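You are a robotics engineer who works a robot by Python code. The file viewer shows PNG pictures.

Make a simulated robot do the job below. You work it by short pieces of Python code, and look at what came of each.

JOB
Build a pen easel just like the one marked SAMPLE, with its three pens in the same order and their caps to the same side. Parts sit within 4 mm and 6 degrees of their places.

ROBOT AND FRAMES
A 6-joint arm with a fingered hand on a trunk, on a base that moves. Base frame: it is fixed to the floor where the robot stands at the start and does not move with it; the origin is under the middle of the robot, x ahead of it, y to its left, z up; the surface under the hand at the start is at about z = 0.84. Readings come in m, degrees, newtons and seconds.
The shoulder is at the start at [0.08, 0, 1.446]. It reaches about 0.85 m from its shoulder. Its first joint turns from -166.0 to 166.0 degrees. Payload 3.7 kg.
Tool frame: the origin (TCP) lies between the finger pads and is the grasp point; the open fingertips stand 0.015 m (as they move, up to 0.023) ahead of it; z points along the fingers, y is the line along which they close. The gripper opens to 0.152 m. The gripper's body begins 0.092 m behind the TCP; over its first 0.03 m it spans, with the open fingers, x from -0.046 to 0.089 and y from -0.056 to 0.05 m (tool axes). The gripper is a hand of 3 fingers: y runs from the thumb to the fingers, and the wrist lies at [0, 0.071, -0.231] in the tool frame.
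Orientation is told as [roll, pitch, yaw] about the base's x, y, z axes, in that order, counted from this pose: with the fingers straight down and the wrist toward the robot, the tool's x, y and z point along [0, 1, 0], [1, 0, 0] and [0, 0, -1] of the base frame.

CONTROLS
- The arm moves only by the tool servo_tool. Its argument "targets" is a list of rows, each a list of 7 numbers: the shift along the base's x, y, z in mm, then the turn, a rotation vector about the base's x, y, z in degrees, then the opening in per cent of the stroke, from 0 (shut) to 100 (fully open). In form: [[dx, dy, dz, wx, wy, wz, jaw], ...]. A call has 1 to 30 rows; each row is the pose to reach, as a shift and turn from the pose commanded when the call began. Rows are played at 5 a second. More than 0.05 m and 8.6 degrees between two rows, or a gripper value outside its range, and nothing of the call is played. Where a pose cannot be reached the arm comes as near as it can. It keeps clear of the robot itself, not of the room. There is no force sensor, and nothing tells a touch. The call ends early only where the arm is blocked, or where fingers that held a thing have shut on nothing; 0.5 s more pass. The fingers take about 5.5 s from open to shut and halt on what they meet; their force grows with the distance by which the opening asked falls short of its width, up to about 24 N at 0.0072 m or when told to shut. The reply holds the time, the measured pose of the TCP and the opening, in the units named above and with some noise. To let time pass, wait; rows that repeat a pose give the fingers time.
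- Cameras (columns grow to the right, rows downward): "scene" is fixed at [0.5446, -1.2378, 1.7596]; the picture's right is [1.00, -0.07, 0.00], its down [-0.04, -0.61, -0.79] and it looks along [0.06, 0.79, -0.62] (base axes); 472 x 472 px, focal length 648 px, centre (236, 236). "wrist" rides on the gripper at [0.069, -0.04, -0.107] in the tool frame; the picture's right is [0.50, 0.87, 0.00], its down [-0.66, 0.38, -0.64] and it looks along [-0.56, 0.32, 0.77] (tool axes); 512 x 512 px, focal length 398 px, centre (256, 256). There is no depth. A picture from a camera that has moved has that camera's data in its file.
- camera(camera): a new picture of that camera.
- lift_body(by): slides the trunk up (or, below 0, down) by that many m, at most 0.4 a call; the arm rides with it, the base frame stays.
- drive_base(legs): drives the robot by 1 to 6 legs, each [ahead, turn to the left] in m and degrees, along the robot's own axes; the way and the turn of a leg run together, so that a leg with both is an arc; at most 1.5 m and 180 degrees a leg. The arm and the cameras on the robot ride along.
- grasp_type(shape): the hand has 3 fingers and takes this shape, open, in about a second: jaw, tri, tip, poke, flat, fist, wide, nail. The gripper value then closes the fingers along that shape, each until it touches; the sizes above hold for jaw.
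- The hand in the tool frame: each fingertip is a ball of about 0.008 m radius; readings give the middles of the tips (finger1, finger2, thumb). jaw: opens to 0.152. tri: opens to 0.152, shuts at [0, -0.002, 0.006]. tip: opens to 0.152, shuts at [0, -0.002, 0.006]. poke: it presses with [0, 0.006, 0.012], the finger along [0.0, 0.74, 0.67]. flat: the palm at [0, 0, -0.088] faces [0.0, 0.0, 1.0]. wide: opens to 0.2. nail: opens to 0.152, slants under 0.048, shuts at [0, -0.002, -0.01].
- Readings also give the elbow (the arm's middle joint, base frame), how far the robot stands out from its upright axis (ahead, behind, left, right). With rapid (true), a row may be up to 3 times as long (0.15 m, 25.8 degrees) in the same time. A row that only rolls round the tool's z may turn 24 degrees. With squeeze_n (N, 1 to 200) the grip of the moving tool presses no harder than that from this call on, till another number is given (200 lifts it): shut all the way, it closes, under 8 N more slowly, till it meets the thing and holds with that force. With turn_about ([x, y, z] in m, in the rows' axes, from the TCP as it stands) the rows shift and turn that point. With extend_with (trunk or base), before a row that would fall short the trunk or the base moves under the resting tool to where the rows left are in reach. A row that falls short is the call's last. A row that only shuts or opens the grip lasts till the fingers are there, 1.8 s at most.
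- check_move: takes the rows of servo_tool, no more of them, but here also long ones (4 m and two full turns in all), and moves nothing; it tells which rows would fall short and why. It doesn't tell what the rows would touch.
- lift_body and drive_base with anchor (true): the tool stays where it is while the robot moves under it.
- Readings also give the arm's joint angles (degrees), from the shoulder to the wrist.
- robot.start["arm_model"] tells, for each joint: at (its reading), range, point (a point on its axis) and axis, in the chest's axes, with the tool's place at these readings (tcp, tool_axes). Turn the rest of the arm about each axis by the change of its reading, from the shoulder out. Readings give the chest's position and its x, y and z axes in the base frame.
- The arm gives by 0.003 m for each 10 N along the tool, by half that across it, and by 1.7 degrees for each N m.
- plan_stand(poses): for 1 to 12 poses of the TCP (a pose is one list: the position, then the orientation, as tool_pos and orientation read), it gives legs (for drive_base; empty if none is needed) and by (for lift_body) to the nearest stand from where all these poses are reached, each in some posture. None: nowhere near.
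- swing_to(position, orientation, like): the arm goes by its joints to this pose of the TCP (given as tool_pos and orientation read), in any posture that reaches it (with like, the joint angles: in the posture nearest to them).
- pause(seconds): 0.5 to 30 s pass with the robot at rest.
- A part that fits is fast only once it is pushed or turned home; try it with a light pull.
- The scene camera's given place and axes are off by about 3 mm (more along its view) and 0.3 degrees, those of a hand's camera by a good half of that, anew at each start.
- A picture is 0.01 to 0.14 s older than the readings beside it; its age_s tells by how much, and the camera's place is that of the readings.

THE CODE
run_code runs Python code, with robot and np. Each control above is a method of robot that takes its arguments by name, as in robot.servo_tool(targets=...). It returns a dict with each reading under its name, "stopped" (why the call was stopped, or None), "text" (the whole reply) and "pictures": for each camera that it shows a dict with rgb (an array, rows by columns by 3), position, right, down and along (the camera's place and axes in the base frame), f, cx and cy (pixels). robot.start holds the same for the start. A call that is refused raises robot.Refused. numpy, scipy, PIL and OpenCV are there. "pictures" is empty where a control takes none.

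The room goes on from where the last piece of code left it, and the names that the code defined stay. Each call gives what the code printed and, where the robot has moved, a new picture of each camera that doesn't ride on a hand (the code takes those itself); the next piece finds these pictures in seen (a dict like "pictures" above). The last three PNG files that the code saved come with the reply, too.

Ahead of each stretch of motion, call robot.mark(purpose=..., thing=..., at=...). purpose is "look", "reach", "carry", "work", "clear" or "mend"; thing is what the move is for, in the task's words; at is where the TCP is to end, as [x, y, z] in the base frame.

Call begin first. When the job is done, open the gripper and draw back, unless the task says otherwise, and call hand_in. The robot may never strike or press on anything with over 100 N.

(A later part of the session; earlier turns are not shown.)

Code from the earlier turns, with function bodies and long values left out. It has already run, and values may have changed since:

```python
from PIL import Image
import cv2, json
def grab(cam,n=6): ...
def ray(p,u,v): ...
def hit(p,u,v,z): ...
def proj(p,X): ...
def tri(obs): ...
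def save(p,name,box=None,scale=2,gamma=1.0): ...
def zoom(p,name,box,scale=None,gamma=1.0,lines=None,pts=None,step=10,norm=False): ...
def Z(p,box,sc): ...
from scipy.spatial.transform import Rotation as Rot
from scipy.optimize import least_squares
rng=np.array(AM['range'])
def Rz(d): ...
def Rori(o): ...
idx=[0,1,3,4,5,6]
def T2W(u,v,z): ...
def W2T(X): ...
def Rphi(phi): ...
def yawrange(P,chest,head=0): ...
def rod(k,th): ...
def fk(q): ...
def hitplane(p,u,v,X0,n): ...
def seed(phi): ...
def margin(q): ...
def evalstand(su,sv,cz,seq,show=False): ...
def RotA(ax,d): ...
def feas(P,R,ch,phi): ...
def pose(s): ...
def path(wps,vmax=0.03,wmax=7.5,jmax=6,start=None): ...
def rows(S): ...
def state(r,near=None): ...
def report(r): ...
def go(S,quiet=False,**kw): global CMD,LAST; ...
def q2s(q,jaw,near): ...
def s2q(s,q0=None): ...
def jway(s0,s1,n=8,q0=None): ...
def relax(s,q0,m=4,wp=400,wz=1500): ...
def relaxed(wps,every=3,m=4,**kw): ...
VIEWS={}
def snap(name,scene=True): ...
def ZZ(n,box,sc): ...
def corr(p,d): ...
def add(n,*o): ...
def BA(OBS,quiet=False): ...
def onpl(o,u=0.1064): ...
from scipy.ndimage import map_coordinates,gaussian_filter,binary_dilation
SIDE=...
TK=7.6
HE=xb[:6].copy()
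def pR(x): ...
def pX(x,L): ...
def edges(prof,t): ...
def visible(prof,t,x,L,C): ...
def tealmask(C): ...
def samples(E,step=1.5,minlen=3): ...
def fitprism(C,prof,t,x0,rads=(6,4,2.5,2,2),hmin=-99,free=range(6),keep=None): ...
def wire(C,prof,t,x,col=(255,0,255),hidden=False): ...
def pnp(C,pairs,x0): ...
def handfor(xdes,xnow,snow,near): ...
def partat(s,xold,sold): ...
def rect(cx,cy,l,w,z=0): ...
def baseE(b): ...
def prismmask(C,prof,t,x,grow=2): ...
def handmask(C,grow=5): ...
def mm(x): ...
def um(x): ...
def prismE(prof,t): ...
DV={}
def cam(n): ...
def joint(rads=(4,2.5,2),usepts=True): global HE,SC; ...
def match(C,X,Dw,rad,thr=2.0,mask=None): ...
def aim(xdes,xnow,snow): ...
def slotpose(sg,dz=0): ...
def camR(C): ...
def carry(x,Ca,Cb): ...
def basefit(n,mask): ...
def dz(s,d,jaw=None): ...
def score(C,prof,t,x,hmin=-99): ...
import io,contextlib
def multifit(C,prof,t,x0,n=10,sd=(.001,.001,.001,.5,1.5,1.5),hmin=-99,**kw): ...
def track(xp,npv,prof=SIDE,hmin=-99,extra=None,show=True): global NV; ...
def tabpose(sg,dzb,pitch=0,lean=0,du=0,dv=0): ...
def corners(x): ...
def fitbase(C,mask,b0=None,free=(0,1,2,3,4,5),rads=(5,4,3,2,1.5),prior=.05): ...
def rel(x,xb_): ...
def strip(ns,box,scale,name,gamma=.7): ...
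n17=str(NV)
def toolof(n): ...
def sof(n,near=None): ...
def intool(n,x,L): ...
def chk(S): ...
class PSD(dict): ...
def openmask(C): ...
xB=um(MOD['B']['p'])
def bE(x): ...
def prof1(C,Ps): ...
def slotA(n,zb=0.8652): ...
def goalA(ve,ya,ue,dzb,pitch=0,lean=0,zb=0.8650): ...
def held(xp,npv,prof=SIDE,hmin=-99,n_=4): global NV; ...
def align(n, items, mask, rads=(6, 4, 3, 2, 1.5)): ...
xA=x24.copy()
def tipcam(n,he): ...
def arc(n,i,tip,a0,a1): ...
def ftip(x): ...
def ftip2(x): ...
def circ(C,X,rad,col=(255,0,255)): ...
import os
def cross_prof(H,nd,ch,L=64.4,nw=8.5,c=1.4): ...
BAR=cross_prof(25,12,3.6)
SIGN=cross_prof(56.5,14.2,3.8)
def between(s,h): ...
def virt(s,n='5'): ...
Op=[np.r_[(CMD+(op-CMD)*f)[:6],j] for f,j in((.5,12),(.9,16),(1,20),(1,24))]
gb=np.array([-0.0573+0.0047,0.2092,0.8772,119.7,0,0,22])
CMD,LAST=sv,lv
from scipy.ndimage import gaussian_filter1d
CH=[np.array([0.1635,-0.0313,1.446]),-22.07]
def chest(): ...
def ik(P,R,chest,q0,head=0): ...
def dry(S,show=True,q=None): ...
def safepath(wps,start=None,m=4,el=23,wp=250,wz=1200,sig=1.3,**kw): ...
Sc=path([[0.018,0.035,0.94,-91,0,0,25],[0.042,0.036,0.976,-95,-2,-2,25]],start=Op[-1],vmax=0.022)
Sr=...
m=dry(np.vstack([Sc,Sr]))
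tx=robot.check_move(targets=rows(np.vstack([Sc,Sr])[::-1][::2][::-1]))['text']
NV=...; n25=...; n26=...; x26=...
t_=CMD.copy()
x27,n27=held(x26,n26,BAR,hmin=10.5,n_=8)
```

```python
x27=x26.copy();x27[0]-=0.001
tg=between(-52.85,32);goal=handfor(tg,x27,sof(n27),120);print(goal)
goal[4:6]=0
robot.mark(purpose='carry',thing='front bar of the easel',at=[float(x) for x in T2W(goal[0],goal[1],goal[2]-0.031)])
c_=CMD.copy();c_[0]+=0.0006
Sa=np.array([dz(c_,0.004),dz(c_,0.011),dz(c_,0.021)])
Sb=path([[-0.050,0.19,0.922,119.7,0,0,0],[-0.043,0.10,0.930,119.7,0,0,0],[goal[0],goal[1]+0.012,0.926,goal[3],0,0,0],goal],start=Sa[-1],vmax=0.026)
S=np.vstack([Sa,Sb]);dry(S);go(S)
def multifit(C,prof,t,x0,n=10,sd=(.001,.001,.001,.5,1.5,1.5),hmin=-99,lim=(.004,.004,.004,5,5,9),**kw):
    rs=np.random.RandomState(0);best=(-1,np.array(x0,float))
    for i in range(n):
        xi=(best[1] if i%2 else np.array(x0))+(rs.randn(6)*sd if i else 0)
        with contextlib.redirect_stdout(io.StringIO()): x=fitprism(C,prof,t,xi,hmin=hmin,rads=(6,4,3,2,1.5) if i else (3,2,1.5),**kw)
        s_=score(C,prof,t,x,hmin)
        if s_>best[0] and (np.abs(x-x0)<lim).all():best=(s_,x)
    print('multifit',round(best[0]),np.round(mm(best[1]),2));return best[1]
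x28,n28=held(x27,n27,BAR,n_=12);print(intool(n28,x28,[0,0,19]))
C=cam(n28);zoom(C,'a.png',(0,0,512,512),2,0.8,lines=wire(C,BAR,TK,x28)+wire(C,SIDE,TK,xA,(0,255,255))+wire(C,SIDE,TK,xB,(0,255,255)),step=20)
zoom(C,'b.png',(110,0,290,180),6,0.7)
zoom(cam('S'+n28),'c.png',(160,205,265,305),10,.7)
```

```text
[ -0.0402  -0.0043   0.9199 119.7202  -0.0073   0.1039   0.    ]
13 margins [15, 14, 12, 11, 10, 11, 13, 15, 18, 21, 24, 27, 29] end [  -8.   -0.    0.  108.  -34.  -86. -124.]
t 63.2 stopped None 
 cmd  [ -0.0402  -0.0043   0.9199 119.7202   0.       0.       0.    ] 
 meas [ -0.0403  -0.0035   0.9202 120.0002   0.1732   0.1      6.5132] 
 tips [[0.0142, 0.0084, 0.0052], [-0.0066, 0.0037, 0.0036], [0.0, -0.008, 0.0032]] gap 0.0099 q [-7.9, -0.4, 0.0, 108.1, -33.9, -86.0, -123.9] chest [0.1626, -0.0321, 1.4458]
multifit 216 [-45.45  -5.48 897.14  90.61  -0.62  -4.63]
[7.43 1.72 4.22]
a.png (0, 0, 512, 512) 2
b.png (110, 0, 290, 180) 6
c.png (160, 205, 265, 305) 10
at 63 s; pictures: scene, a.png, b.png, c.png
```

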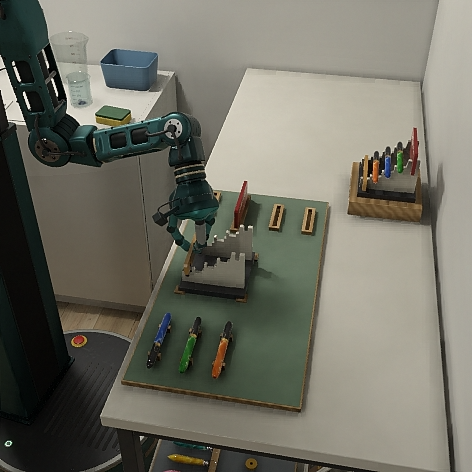

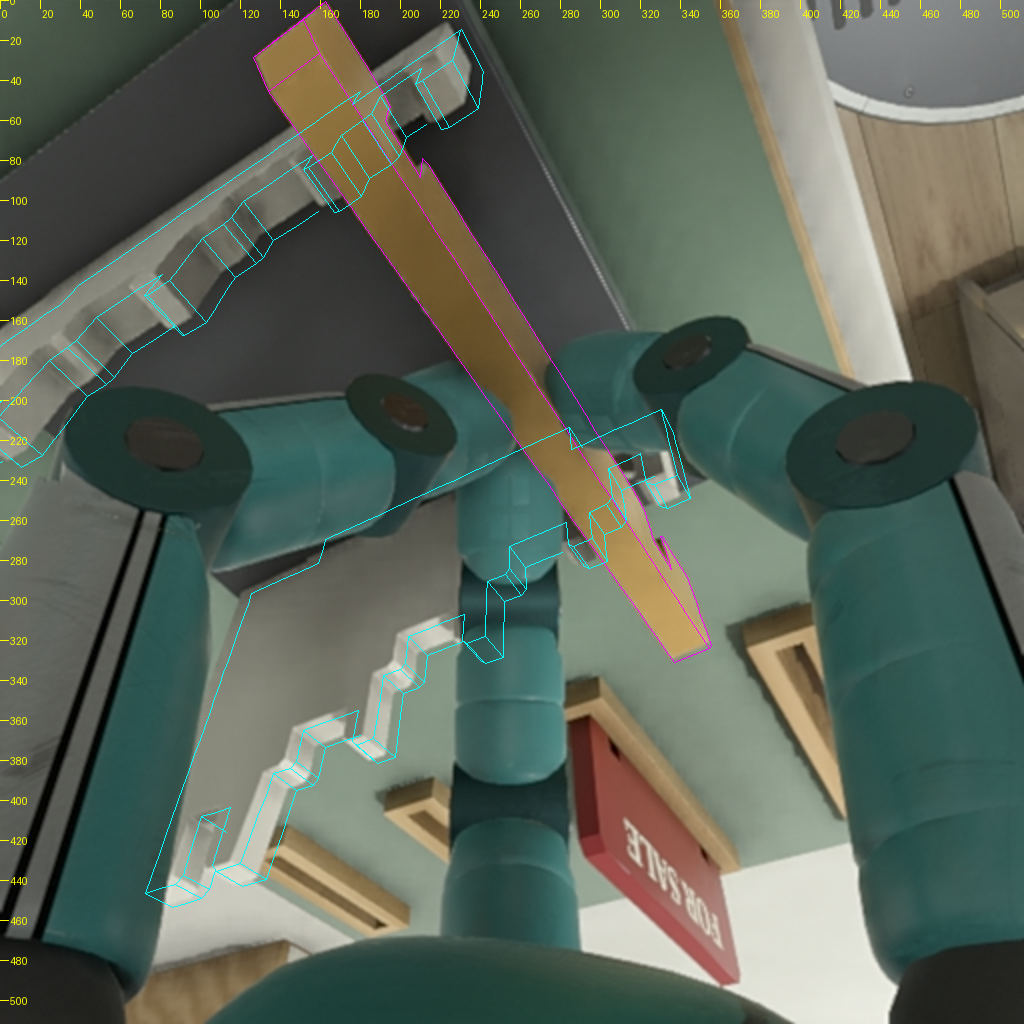

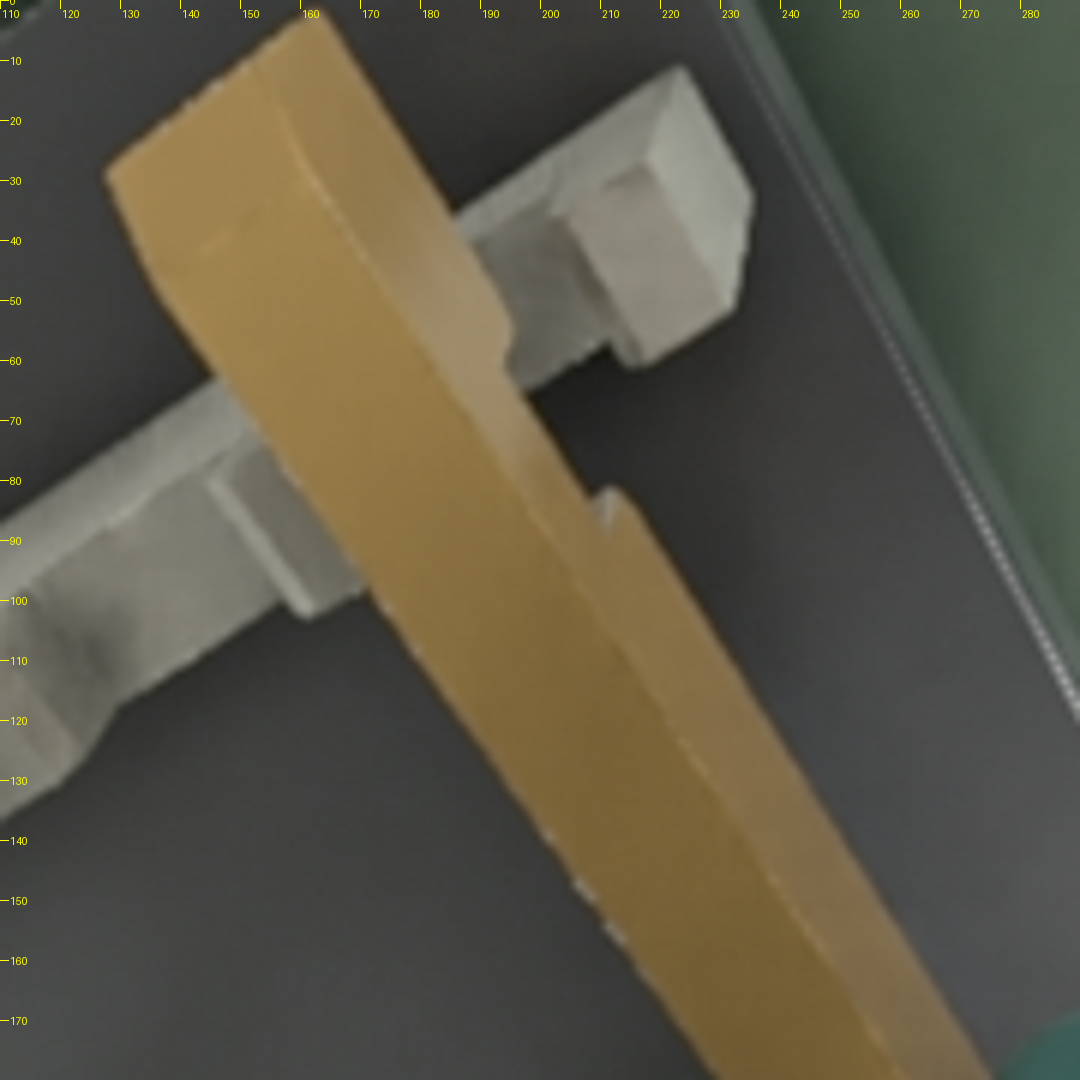

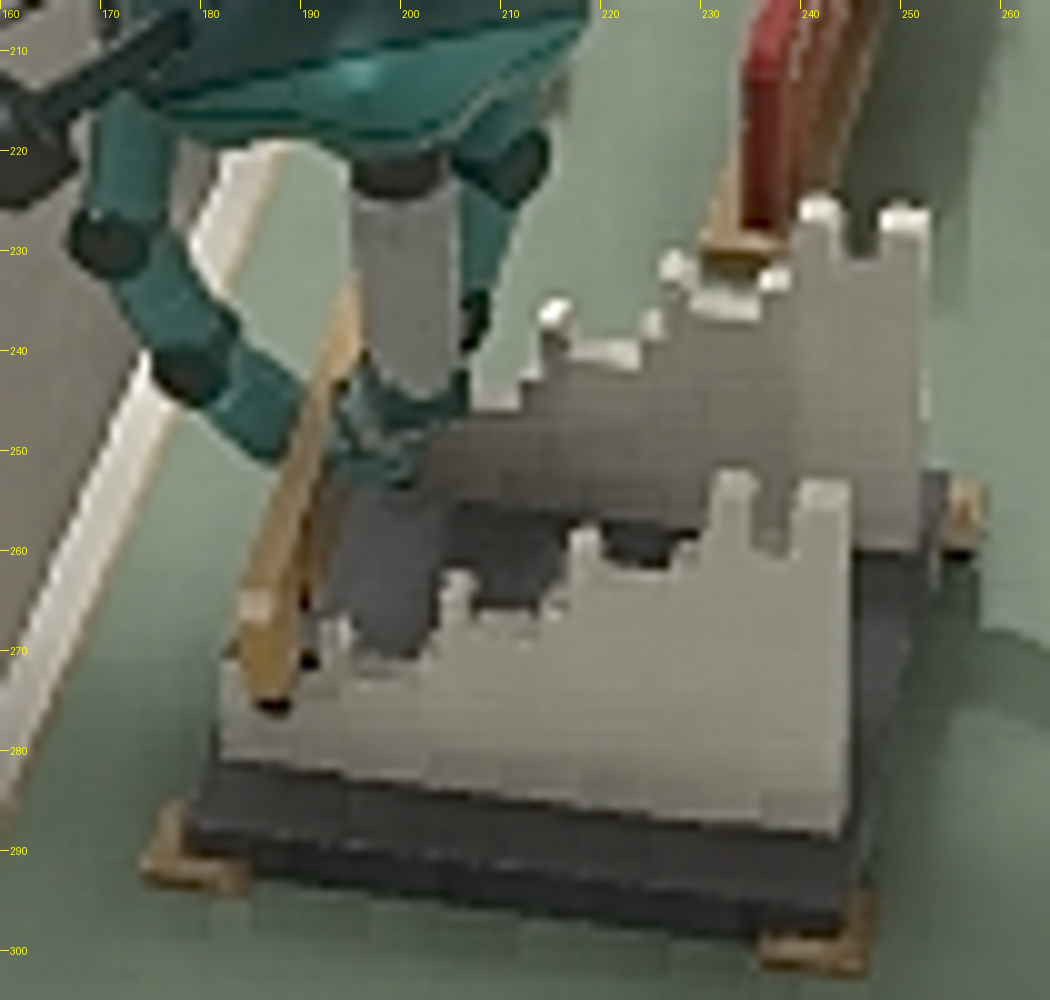

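```python
def hand120(C,grow=3):
    M=np.zeros((512,512),np.uint8)
    for P in([(0,512),(0,250),(30,235),(35,200),(70,192),(110,203),(172,197),(180,186),(228,178),(258,210),(250,235),(195,268),(108,288),(95,512)],[(512,512),(512,300),(490,240),(488,200),(455,188),(420,195),(372,158),(330,164),(290,168),(270,195),(285,222),(335,228),(355,245),(405,275),(440,512)],[(225,512),(228,230),(284,230),(292,512)],[(90,512),(150,468),(350,468),(420,512)]):
        cv2.fillPoly(M,[np.array(P,np.int32)],1)
    return binary_dilation(M>0,iterations=grow)
def align(n,items,mask,rads=(6,4,3,2,1.5),tries=8,sg=(.9,.9,.9,.12,.12,.12),seeds=None):
    rs=np.random.RandomState(1);best=(-1,None);C=cam(n);XD=[]
    for prof,x,hmin in items:
        L,D,_=samples(edges(prof,TK));v=visible(prof,TK,x,L,C)&(L[:,2]>=hmin);XD.append((pX(x,L[v]),D[v]@pR(x).T))
    X,D=[np.concatenate(z) for z in zip(*XD)]
    for i in range(tries):
        d=np.zeros(6) if i==0 else (best[1] if i%2 else 0)+rs.randn(6)*sg*1.3
        for rad in rads:
            m,nn,ok,w_=match(corr(VIEWS[n],HE+d),X,D,rad,mask=mask)
            r=least_squares(lambda d:np.r_[((proj(corr(VIEWS[n],HE+d),X[ok])-m[ok])*nn[ok]).sum(1)*w_[ok]/.7,d/sg],d,loss='soft_l1');d=r.x
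        s_=(w_[ok]*np.exp(-.5*(r.fun[:-6]/w_[ok])**2)).sum()
        if s_>best[0]:best=(s_,d,ok.sum(),np.median(np.abs(r.fun))*.7)
    DV[n]=best[1];print('view corr',np.round(best[1],2),round(best[0]),best[2],round(best[3],2))
Cb=cam(n28);mk=hand120(Cb)|prismmask(Cb,BAR,TK,x28,3)
align(n28,[(SIDE,xB,0),(SIDE,xA,0)],mk,tries=14);x28=carry(x28,Cb,cam(n28));C=cam(n28)
_tm=tealmask
def withmask(mk,fn,*a_,**k_):
    global tealmask
    tealmask=lambda C:mk
    try: return fn(*a_,**k_)
    finally: tealmask=_tm
xB2=withmask(mk,multifit,C,SIDE,TK,xB,hmin=0,n=6,free=(0,1,2,3),sd=(.001,.001,.001,.3,0,0));xA2=withmask(mk,multifit,C,SIDE,TK,xA,hmin=0,n=6,free=(0,1,2,3),sd=(.001,.001,.001,.3,0,0))
x28=withmask(hand120(C,0)&~prismmask(C,BAR[1:5],TK,x28,2),multifit,C,BAR,TK,x28,n=6)
print(mm(xB),mm(xA))
zoom(C,'a.png',(0,0,400,470),2.3,0.8,lines=wire(C,BAR,TK,x28)+wire(C,SIDE,TK,xA2,(0,255,255))+wire(C,SIDE,TK,xB2,(0,255,255)),step=20)
zoom(C,'b.png',(110,0,290,180),6,0.7,lines=wire(C,BAR,TK,x28)+wire(C,SIDE,TK,xB2,(0,255,255)))
zoom(C,'c.png',(260,210,380,340),8,0.9,lines=wire(C,BAR,TK,x28)+wire(C,SIDE,TK,xA2,(0,255,255)))
```

```text
view corr [ 0.56  0.98  0.46 -0.    0.58  0.28] 358 521 0.41
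multifit 169 [  4.86 -50.29 864.79   0.19   0.03   0.17]
multifit 202 [  6.09  40.47 864.19  -0.34   0.12   0.4 ]
multifit 142 [-44.97  -3.44 896.65  90.78  -0.89  -7.73]
[  5.0172 -50.2887 864.5249   0.1025   0.0309   0.173 ] [  5.7981  40.0295 864.5437  -0.2684   0.12     0.4008]
a.png (0, 0, 400, 470) 2.3
b.png (110, 0, 290, 180) 6
c.png (260, 210, 380, 340) 8
at 63 s; pictures: a.png, b.png, c.png
```

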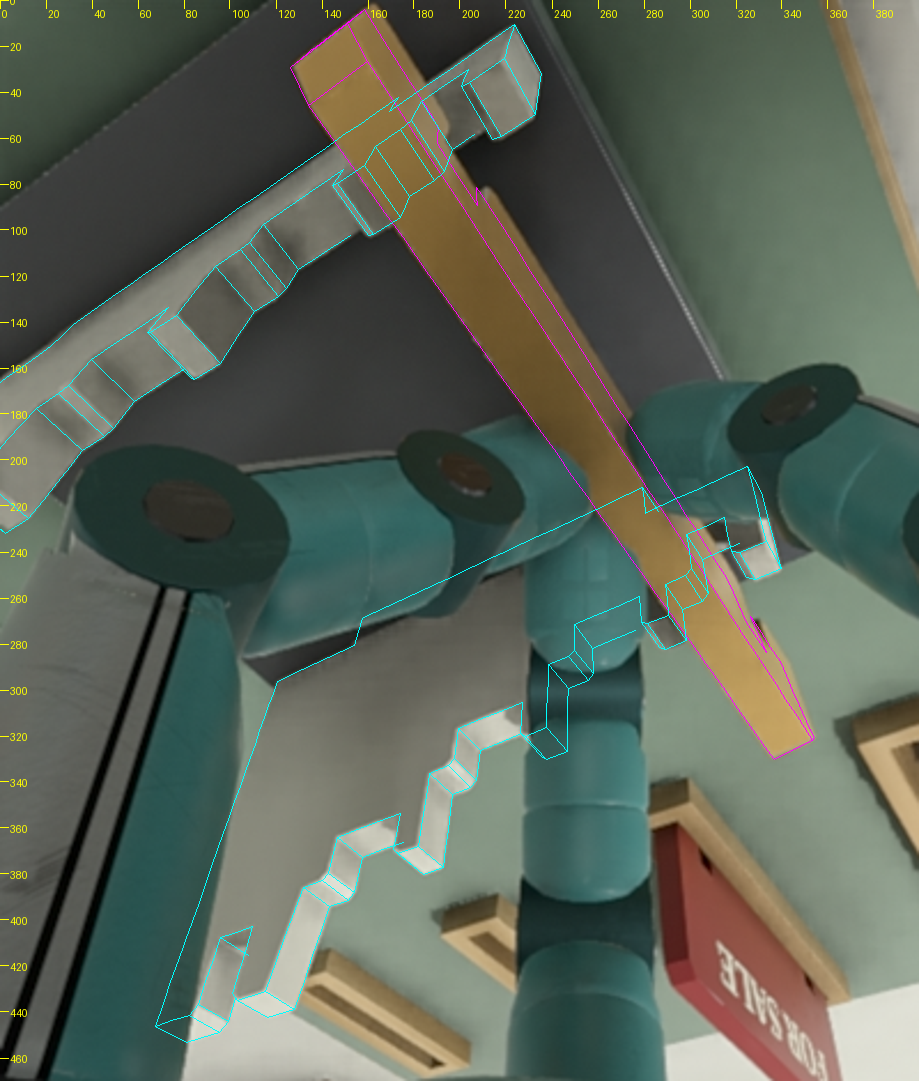

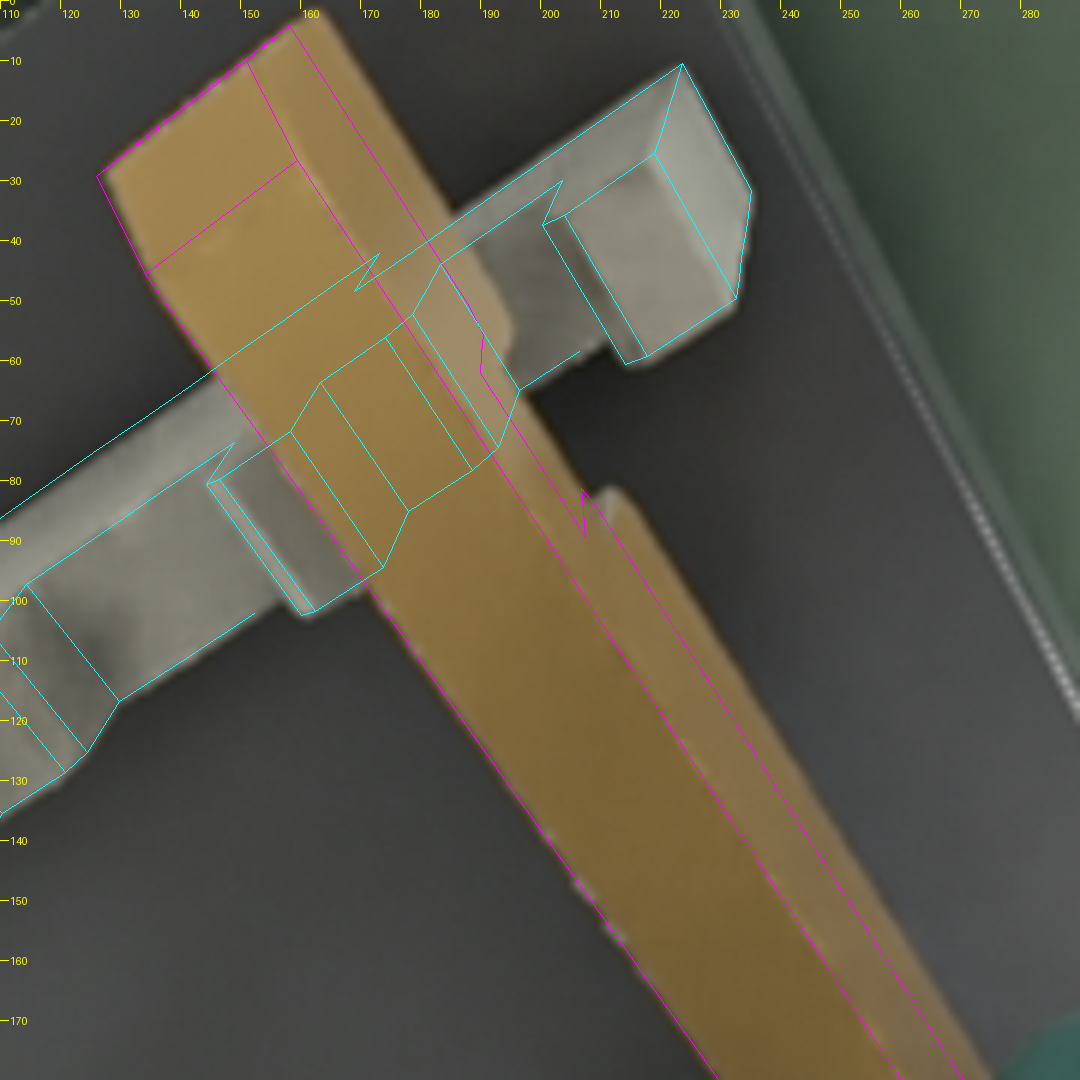

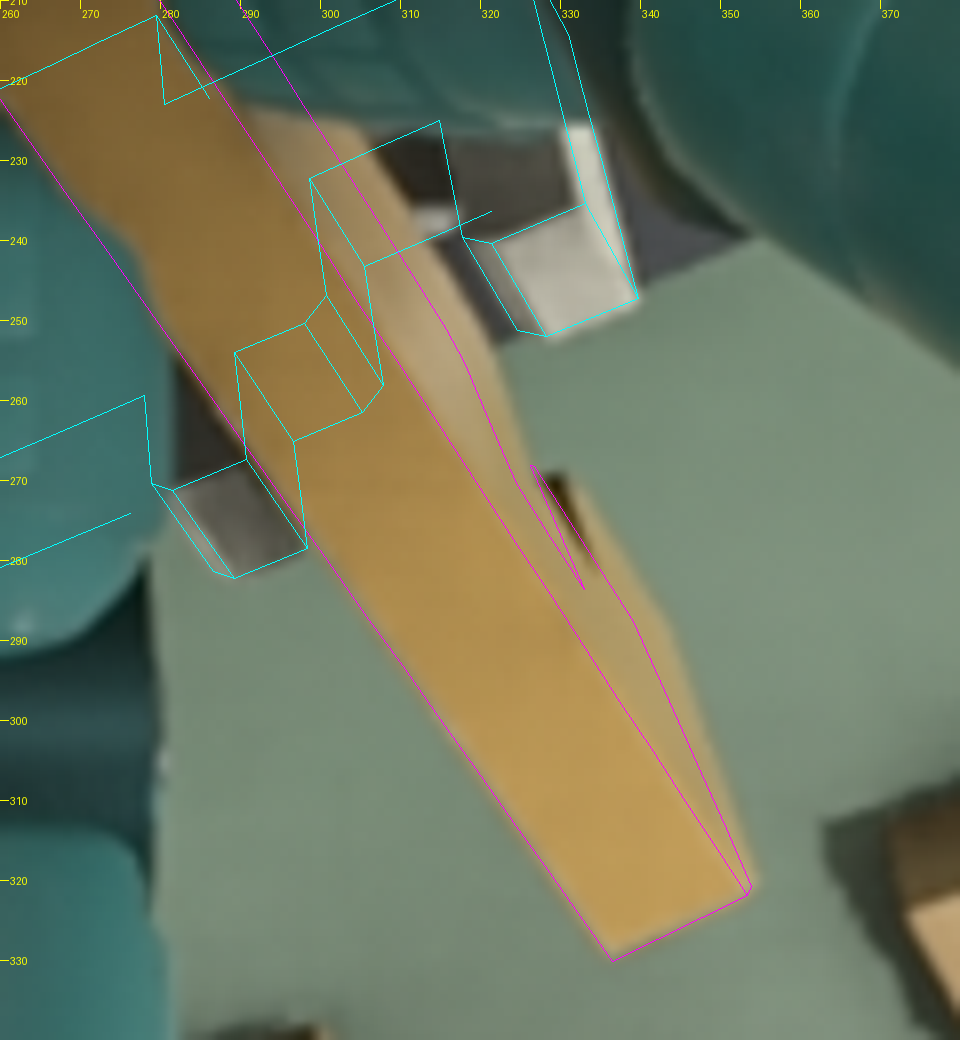

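```python
xA,xB=xA2,xB2
bb=ZZ(n28,(110,0),6);cc=ZZ(n28,(260,210),8);y=TK/2
def barpairs(H,ch,nd): return [([-64.4,-y,H-ch],bb(104,173)),([-64.4,y,H-ch],bb(255,62)),([-64.4+ch,y,H],bb(303,170)),([-64.4+ch,-y,H],bb(157,290)),([-64.4,y,0],bb(322,5)),([-49.25,y,nd],bb(505,368)),([-40.75,y,nd],bb(608,525)),([-39.35,y,0],bb(622,492)),([64.4-ch,-y,H],cc(614,960)),([64.4-ch,y,H],cc(752,895)),([64.4,y,0],cc(670,630)),([49.25,y,nd],cc(597,572)),([39.35,y,0],cc(490,335))]
r=least_squares(lambda d:np.concatenate([proj(C,pX(um(d[:6]),L))-o[1:] for L,o in barpairs(*d[6:])]),np.r_[mm(x28),25,3.6,12]);print(r.x,np.round(r.fun,1))
BAR=cross_prof(r.x[6],r.x[8],r.x[7])
x28=multifit(C,BAR,TK,um(r.x),n=1)
zoom(C,'b.png',(110,0,290,180),6,0.7,lines=wire(C,BAR,TK,x28))
print(np.round(mm(between(-52.85,27.5)),2))
s28=sof(n28);t_=aim(between(-52.85,27.2),x28,s28);print(t_-CMD)
```

```text
[-47.0438  -3.45   898.2094  90.7175  -0.5555  -3.5196  23.7122   3.8734
   9.6679] [ 0.4  0.3  0.1 -0.1  0.4  0.6 -0.4 -0.7 -0.6  0.1 -0.6 -1.1 -0.2  0.1
  1.   0.9 -0.2 -0.3 -0.1  0.6  0.1 -0.4  0.6  0.2 -0.4 -0.2]
multifit 218 [-46.92  -3.51 897.86  90.77  -0.9   -3.36]
b.png (110, 0, 290, 180) 6
[-47.34  -4.98 892.06  89.2    0.     0.  ]
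[ 0.001  -0.0013 -0.0065 -1.5477 -3.36   -0.8416  0.    ]
at 63 s; pictures: b.png
```

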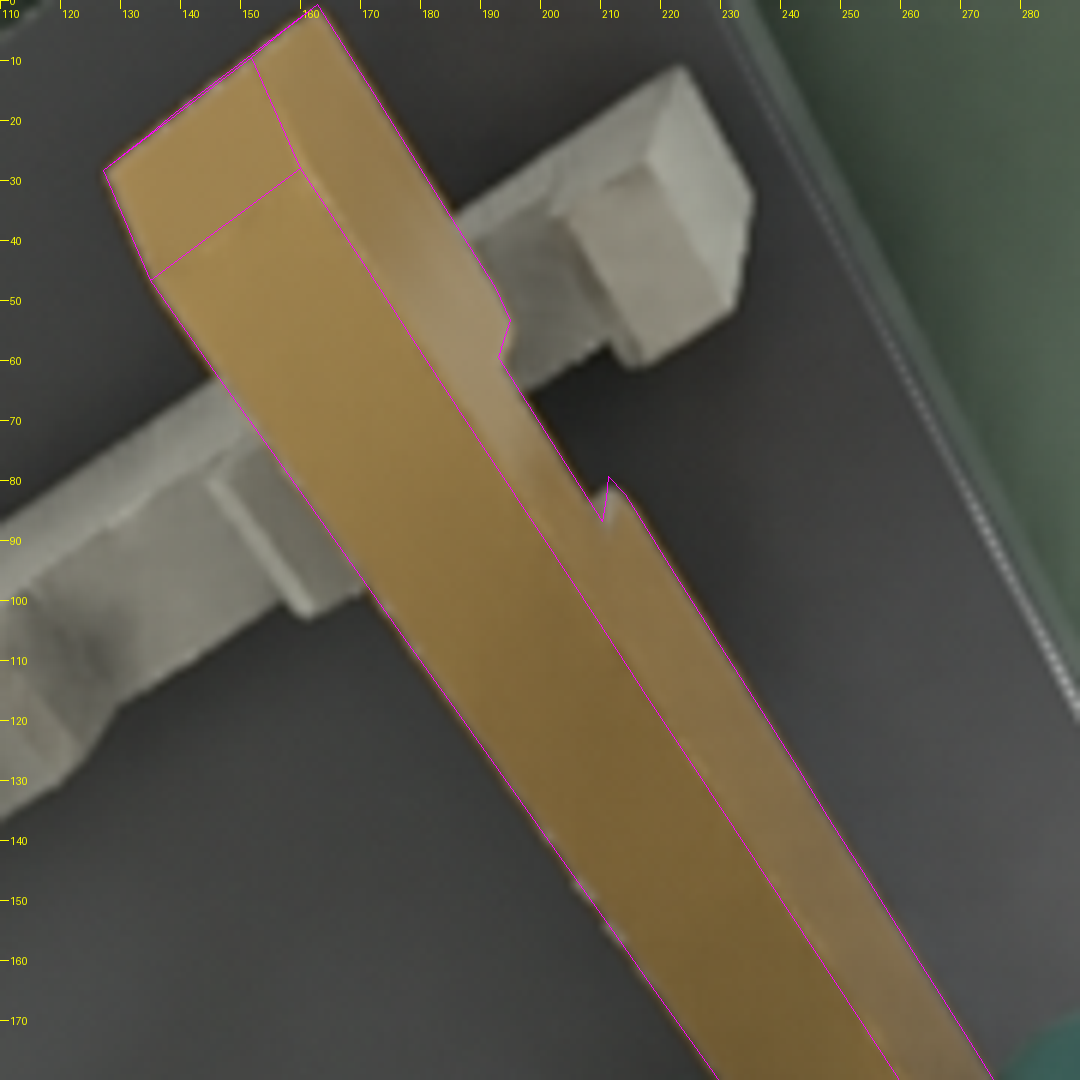

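```python
t_=aim(between(-52.85,19),x28,s28)
go([dz(t_,0.010),dz(t_,0.005),t_])
def step(xp,npv,prof,items,hmin=-99,tries=8):
    x,n=held(xp,npv,prof,hmin=hmin,n_=4);Cb=cam(n);mk=hand120(Cb)|prismmask(Cb,prof,TK,x,3)
    align(n,items,mk,tries=tries);x=carry(x,Cb,cam(n));print('part',np.round(mm(x),2));C=cam(n)
    zoom(C,'a.png',(0,0,512,470),2.2,0.8,lines=wire(C,prof,TK,x)+sum([wire(C,p_,TK,x_,(0,255,255)) for p_,x_,_ in items],[]),step=20)
    return x,n
sides=[(SIDE,xB,0),(SIDE,xA,0)]
x29,n29=step(x28,n28,BAR,sides,tries=12);print('want',np.round(mm(between(-52.85,19)),2))
zoom(cam(n29),'b.png',(110,0,290,180),6,0.7);zoom(cam(n29),'c.png',(260,210,380,340),8,0.9)
```

```text
t 64.1 stopped None 
 cmd  [ -0.0392  -0.0056   0.9051 118.1806  -3.3599  -0.8421   0.    ] 
 meas [ -0.0389  -0.0045   0.906  118.3457  -3.2438  -0.7263   6.5132] 
 tips [[0.0142, 0.0084, 0.0052], [-0.0066, 0.0037, 0.0036], [0.0, -0.008, 0.0032]] gap 0.0099 q [-8.4, 1.9, 0.0, 102.4, -35.4, -86.8, -122.3] chest [0.1621, -0.0318, 1.4458]
multifit 218 [-46.83  -7.39 883.64  89.35   0.55  -0.6 ]
view corr [0.38 1.22 0.6  0.07 0.27 0.25] 352 513 0.4
part [-47.23  -5.78 883.9   89.33   0.43  -0.25]
a.png (0, 0, 512, 470) 2.2
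want [-47.35  -4.94 883.56  89.21   0.     0.  ]
b.png (110, 0, 290, 180) 6
c.png (260, 210, 380, 340) 8
at 64 s; pictures: scene, a.png, b.png, c.png
```

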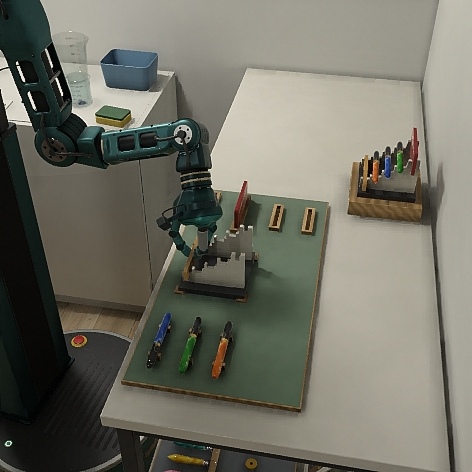

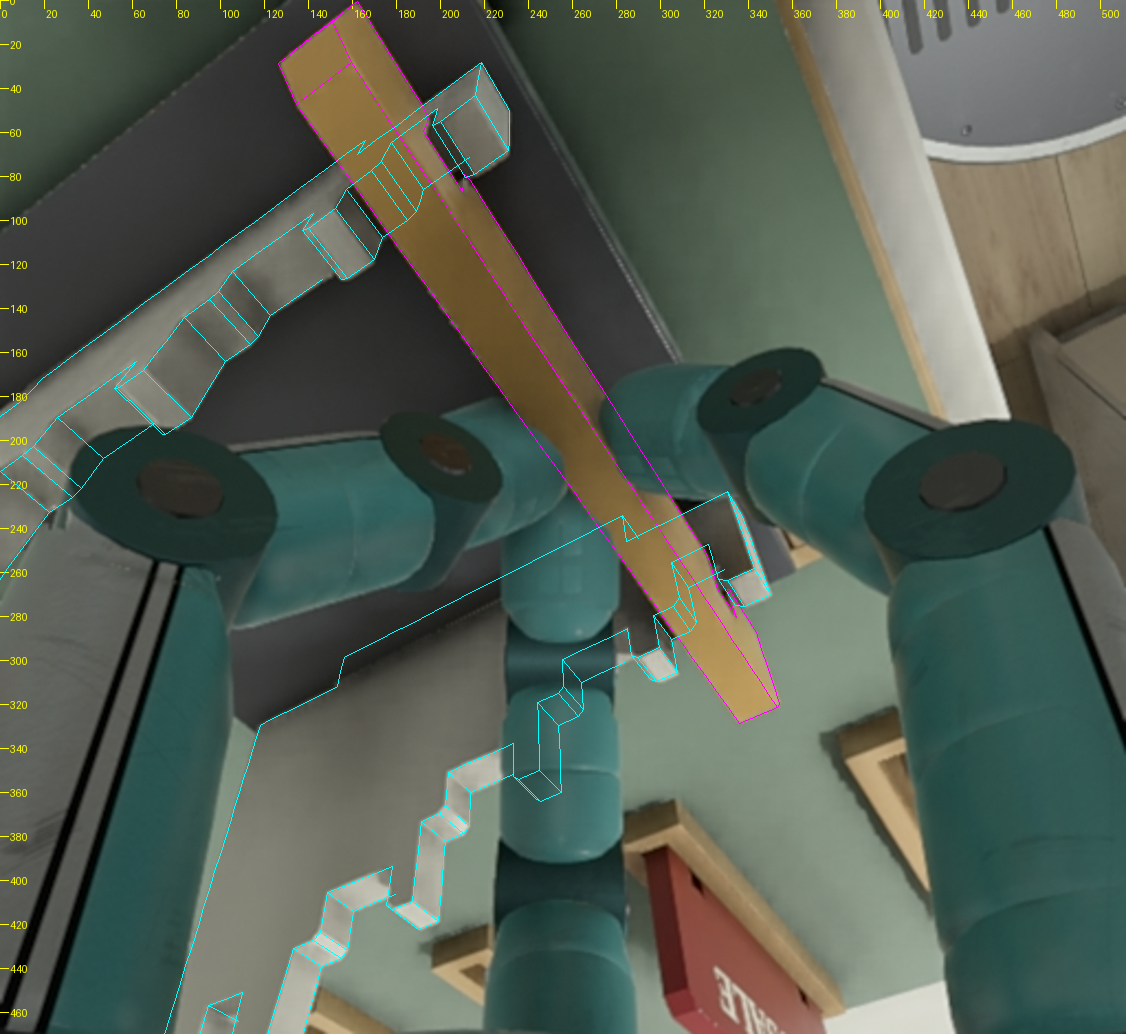

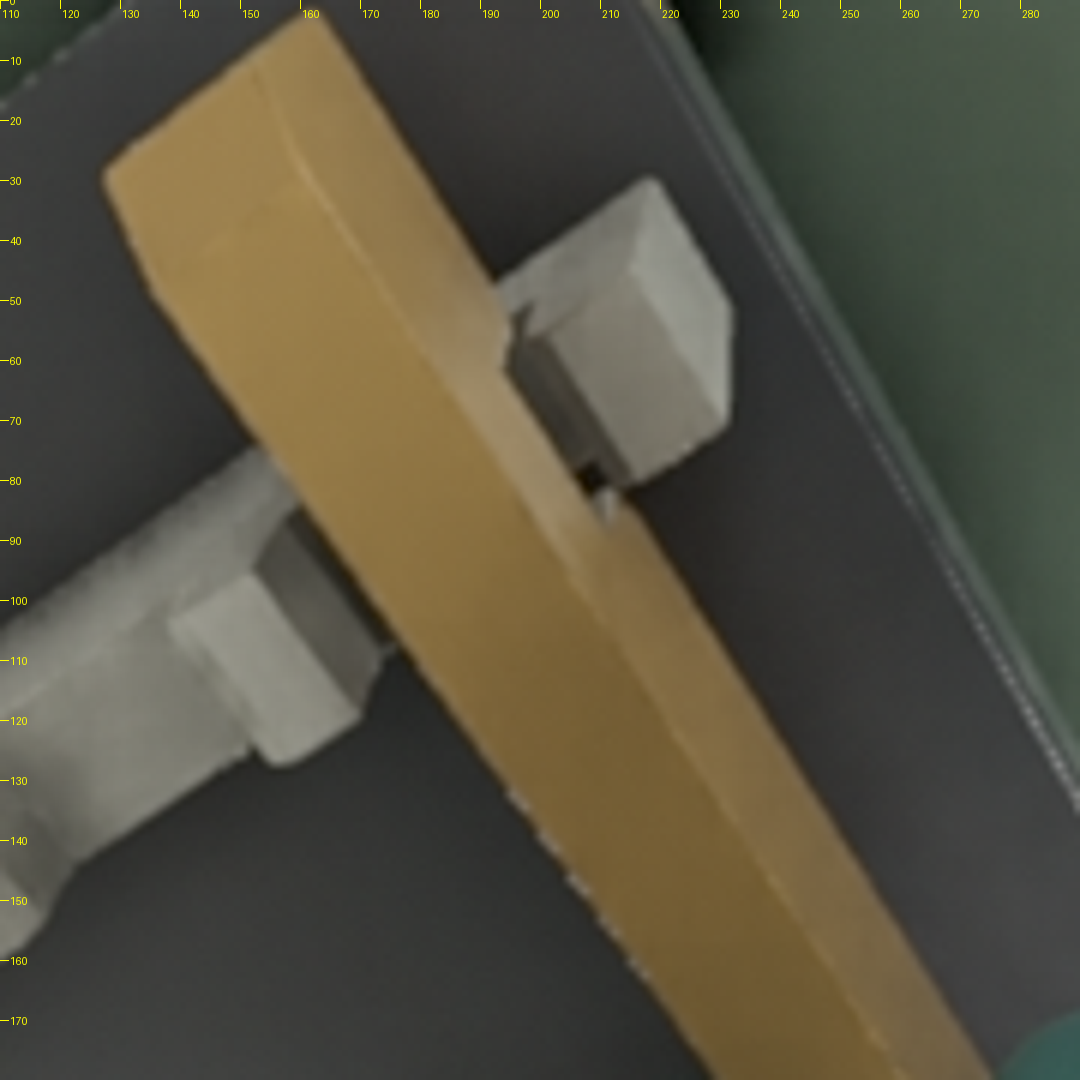

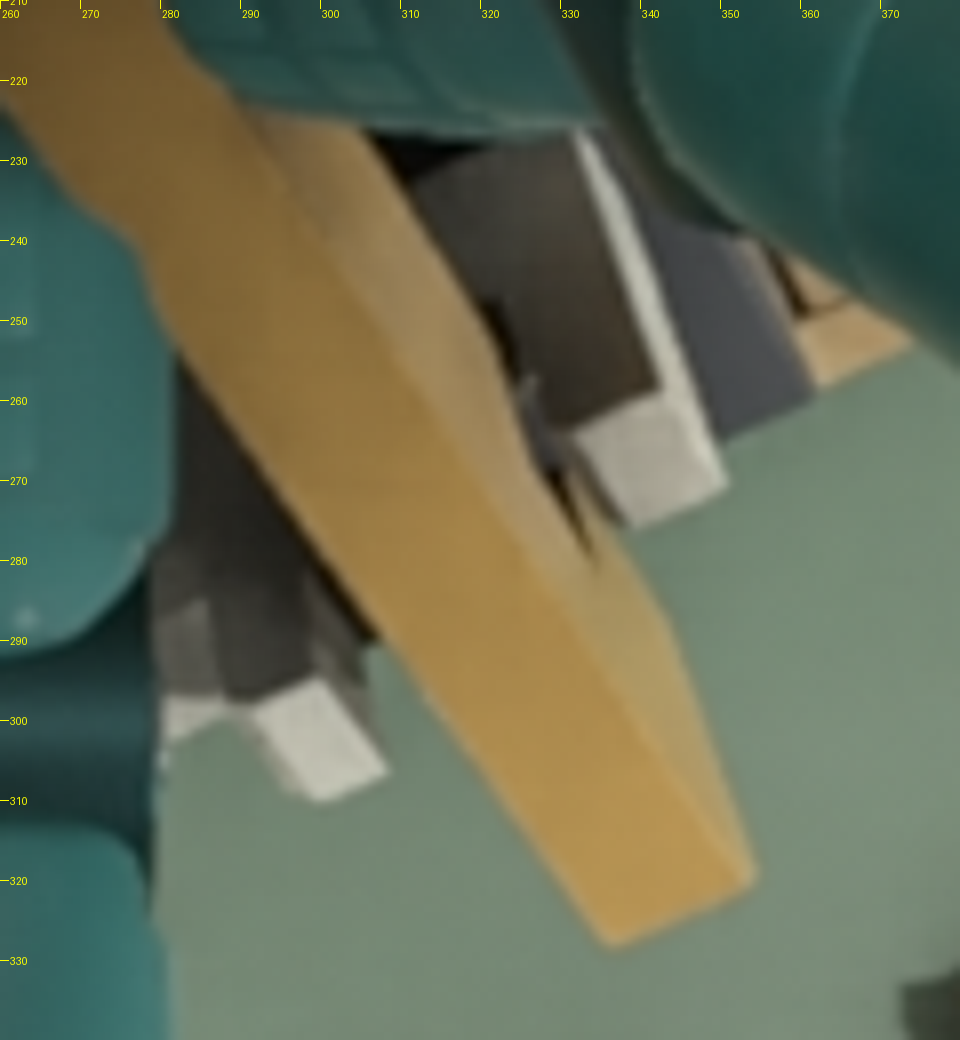

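```python
w_=between(-52.85,19);w_[1]-=0.0002;w_[4]=0.1
t_=aim(w_,x29,sof(n29));print(t_-CMD)
robot.mark(purpose='work',thing='front bar into the slots of the side plates',at=[float(x) for x in T2W(t_[0],t_[1],t_[2]-0.017)])
go([dz(t_,-d) for d in(0.002,0.0045,0.007,0.0095)])
x30,n30=step(x29,n29,BAR,sides)
if x30[2]<0.8756:
    go([dz(t_,-d) for d in(0.013,0.016,0.0185,0.0205)])
    x31,n31=step(x30,n30,BAR,sides);print('top h',(W2T(pX(x31,[0,0,BAR[2,1]]))[2]-xB[2])*1000)
zoom(cam(str(NV)),'b.png',(110,0,290,180),6,0.7);zoom(cam('S'+str(NV)),'c.png',(160,205,265,305),10,.7)
```

```text
[-0.      0.0005 -0.0004 -0.1172 -0.2456  0.34    0.    ]
t 65.2 stopped None 
 cmd  [ -0.0393  -0.0051   0.8953 118.0634  -3.6055  -0.5021   0.    ] 
 meas [ -0.0391  -0.0035   0.8959 118.5426  -3.3518  -0.1147   6.5132] 
 tips [[0.0142, 0.0084, 0.0052], [-0.0066, 0.0037, 0.0036], [0.0, -0.008, 0.0032]] gap 0.0099 q [-8.1, 1.7, 0.0, 100.4, -34.9, -85.0, -121.4] chest [0.1626, -0.0319, 1.4458]
multifit 187 [-47.18  -6.1  873.22  89.45   0.11  -0.37]
view corr [-0.41 -0.47  0.49 -0.13  0.33  0.02] 294 440 0.45
part [-47.46  -5.67 872.75  89.63  -0.15  -0.21]
a.png (0, 0, 512, 470) 2.2
t 66.3 stopped None 
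 cmd  [ -0.0393  -0.0051   0.8843 118.0634  -3.6055  -0.5021   0.    ] 
 meas [ -0.0379  -0.0047   0.8892 118.4389  -3.0739  -0.413    6.8421] 
 tips [[0.0142, 0.0084, 0.0052], [-0.0059, 0.003, 0.0037], [-0.0004, -0.0071, 0.0034]] gap 0.0104 q [-8.1, 1.8, 0.0, 98.9, -35.1, -83.7, -120.5] chest [0.1616, -0.0294, 1.447]
multifit 175 [-47.05  -6.85 869.45  89.36   0.02   0.5 ]
view corr [ 0.58 -0.09  1.14 -0.05  0.21 -0.03] 261 400 0.45
part [-47.63  -5.63 868.62  89.5   -0.1    0.6 ]
a.png (0, 0, 512, 470) 2.2
top h 27.539534211788453
b.png (110, 0, 290, 180) 6
c.png (160, 205, 265, 305) 10
at 66 s; pictures: scene, a.png, b.png, c.png
```

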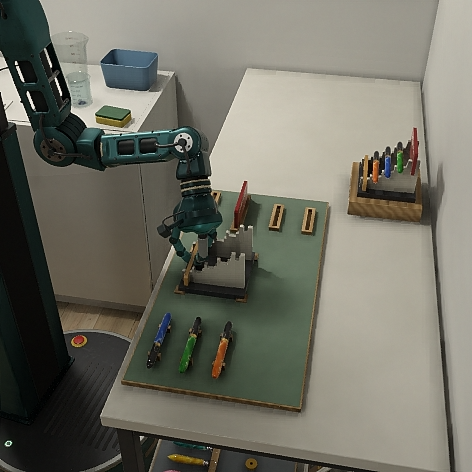

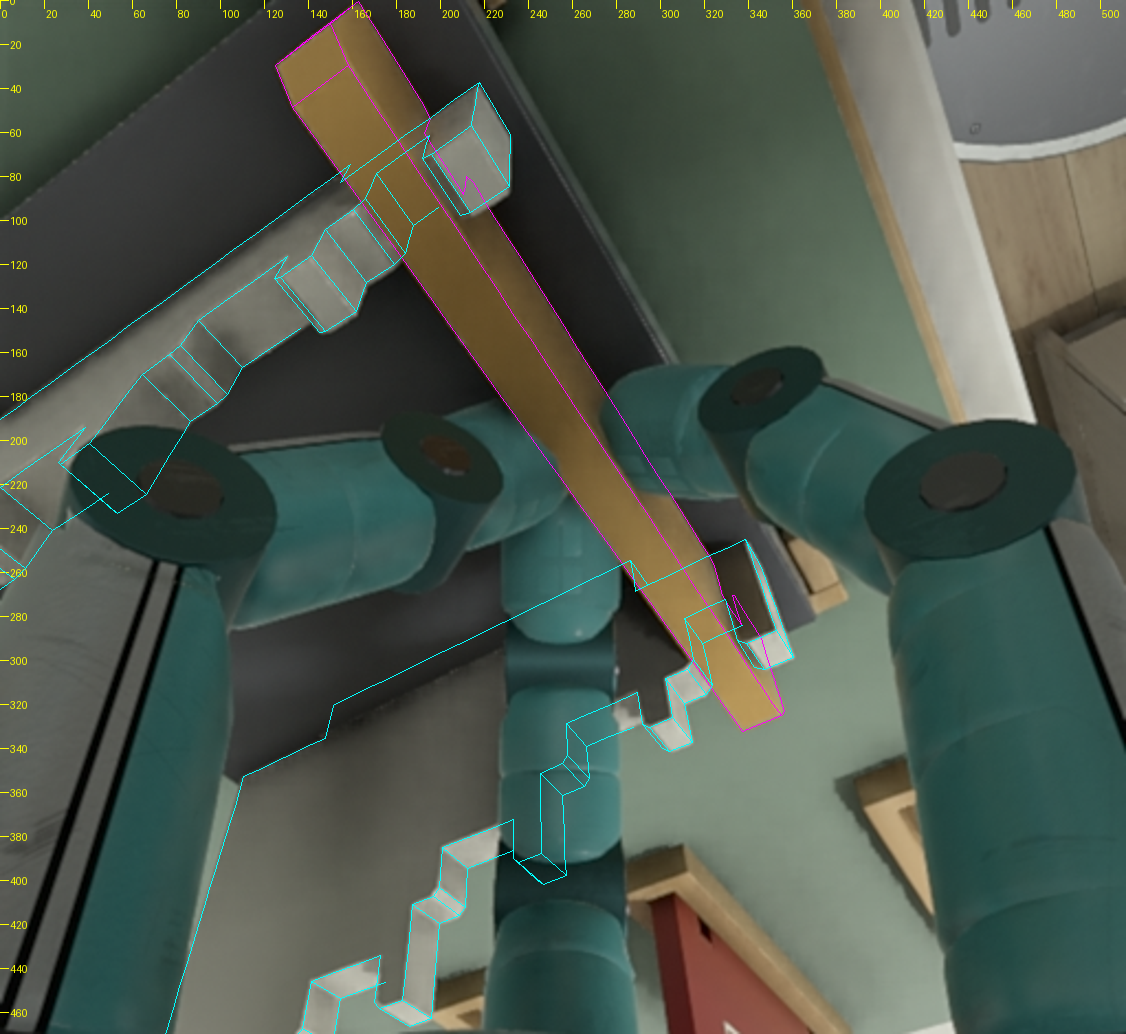

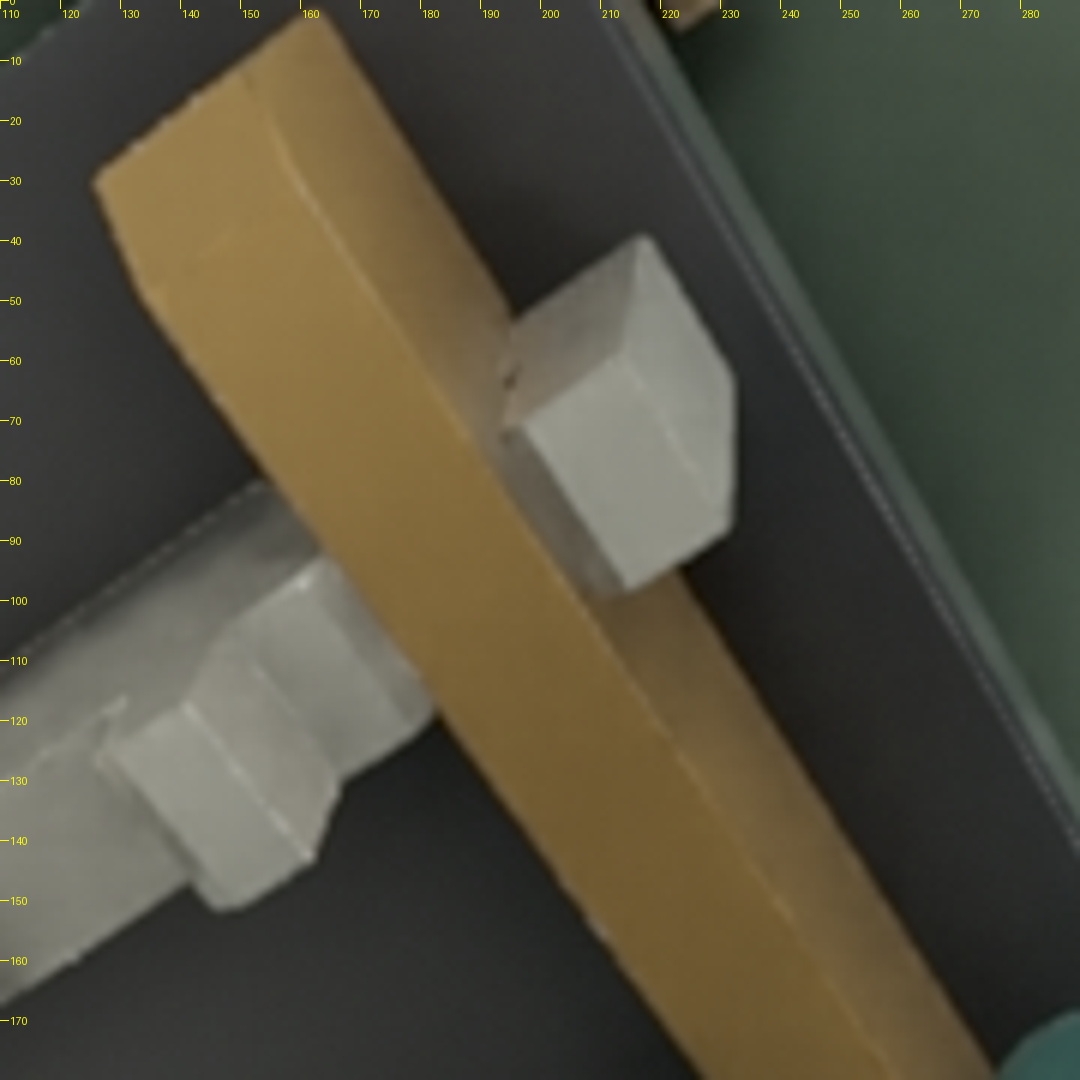

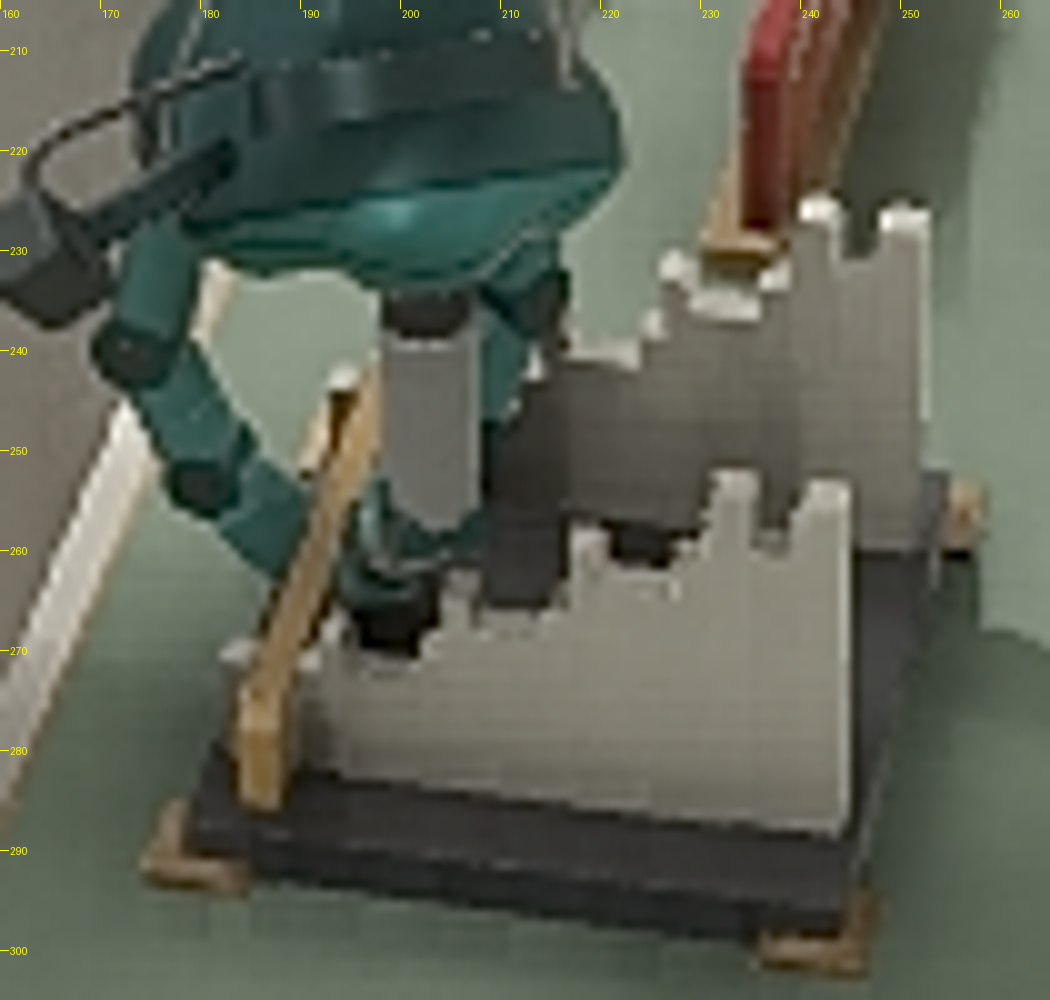

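```python
xBar=x31.copy()
CS=cam('S')
zoom(CS,'a.png',(135,300,245,390),10,.8)
ims=[]
for n,box in((n17,(0,0,70,70)),(n25,(385,275,455,345))):
    with contextlib.redirect_stdout(io.StringIO()): zoom(cam(n),'/tmp/t.png',box,8,.6)
    ims.append(np.array(Image.open('/tmp/t.png')))
Image.fromarray(np.hstack(ims)).save('b.png');os.remove('/tmp/t.png')
# sample: fit its near side plate, then draw my layout on it
def layout(xs,hb=3.8):
    out=[(SIDE,xs)];X=lambda L:W2T(pX(xs,L))
    out.append((SIDE,np.r_[X([0,90.2,0]),xs[3:]]));out.append((BAR,np.r_[X([-52.85,45.1,hb]),xs[3]+90,0,0]));out.append((SIGN,np.r_[X([50.7,45.1,58.2]),xs[3]+90,0,0]));return out
p0=W2T(hit(CS,340+73.8,120+72.8,0.889));xs=np.array([p0[0]-0.0648,p0[1]+0.0038,0.889,-0.3,0,0])
xs=multifit(CS,SIDE,TK,xs,n=1,hmin=0,free=(0,1))
zoom(CS,'c.png',(345,120,435,215),11,.6,lines=sum([wire(CS,p_,TK,x_,(255,0,255) if p_ is SIDE else (0,255,255)) for p_,x_ in layout(xs)],[]))
```

```text
a.png (135, 300, 245, 390) 10
multifit 403 [349.48 323.77 889.    -0.3    0.     0.  ]
c.png (345, 120, 435, 215) 11
at 66 s; pictures: a.png, b.png, c.png
```

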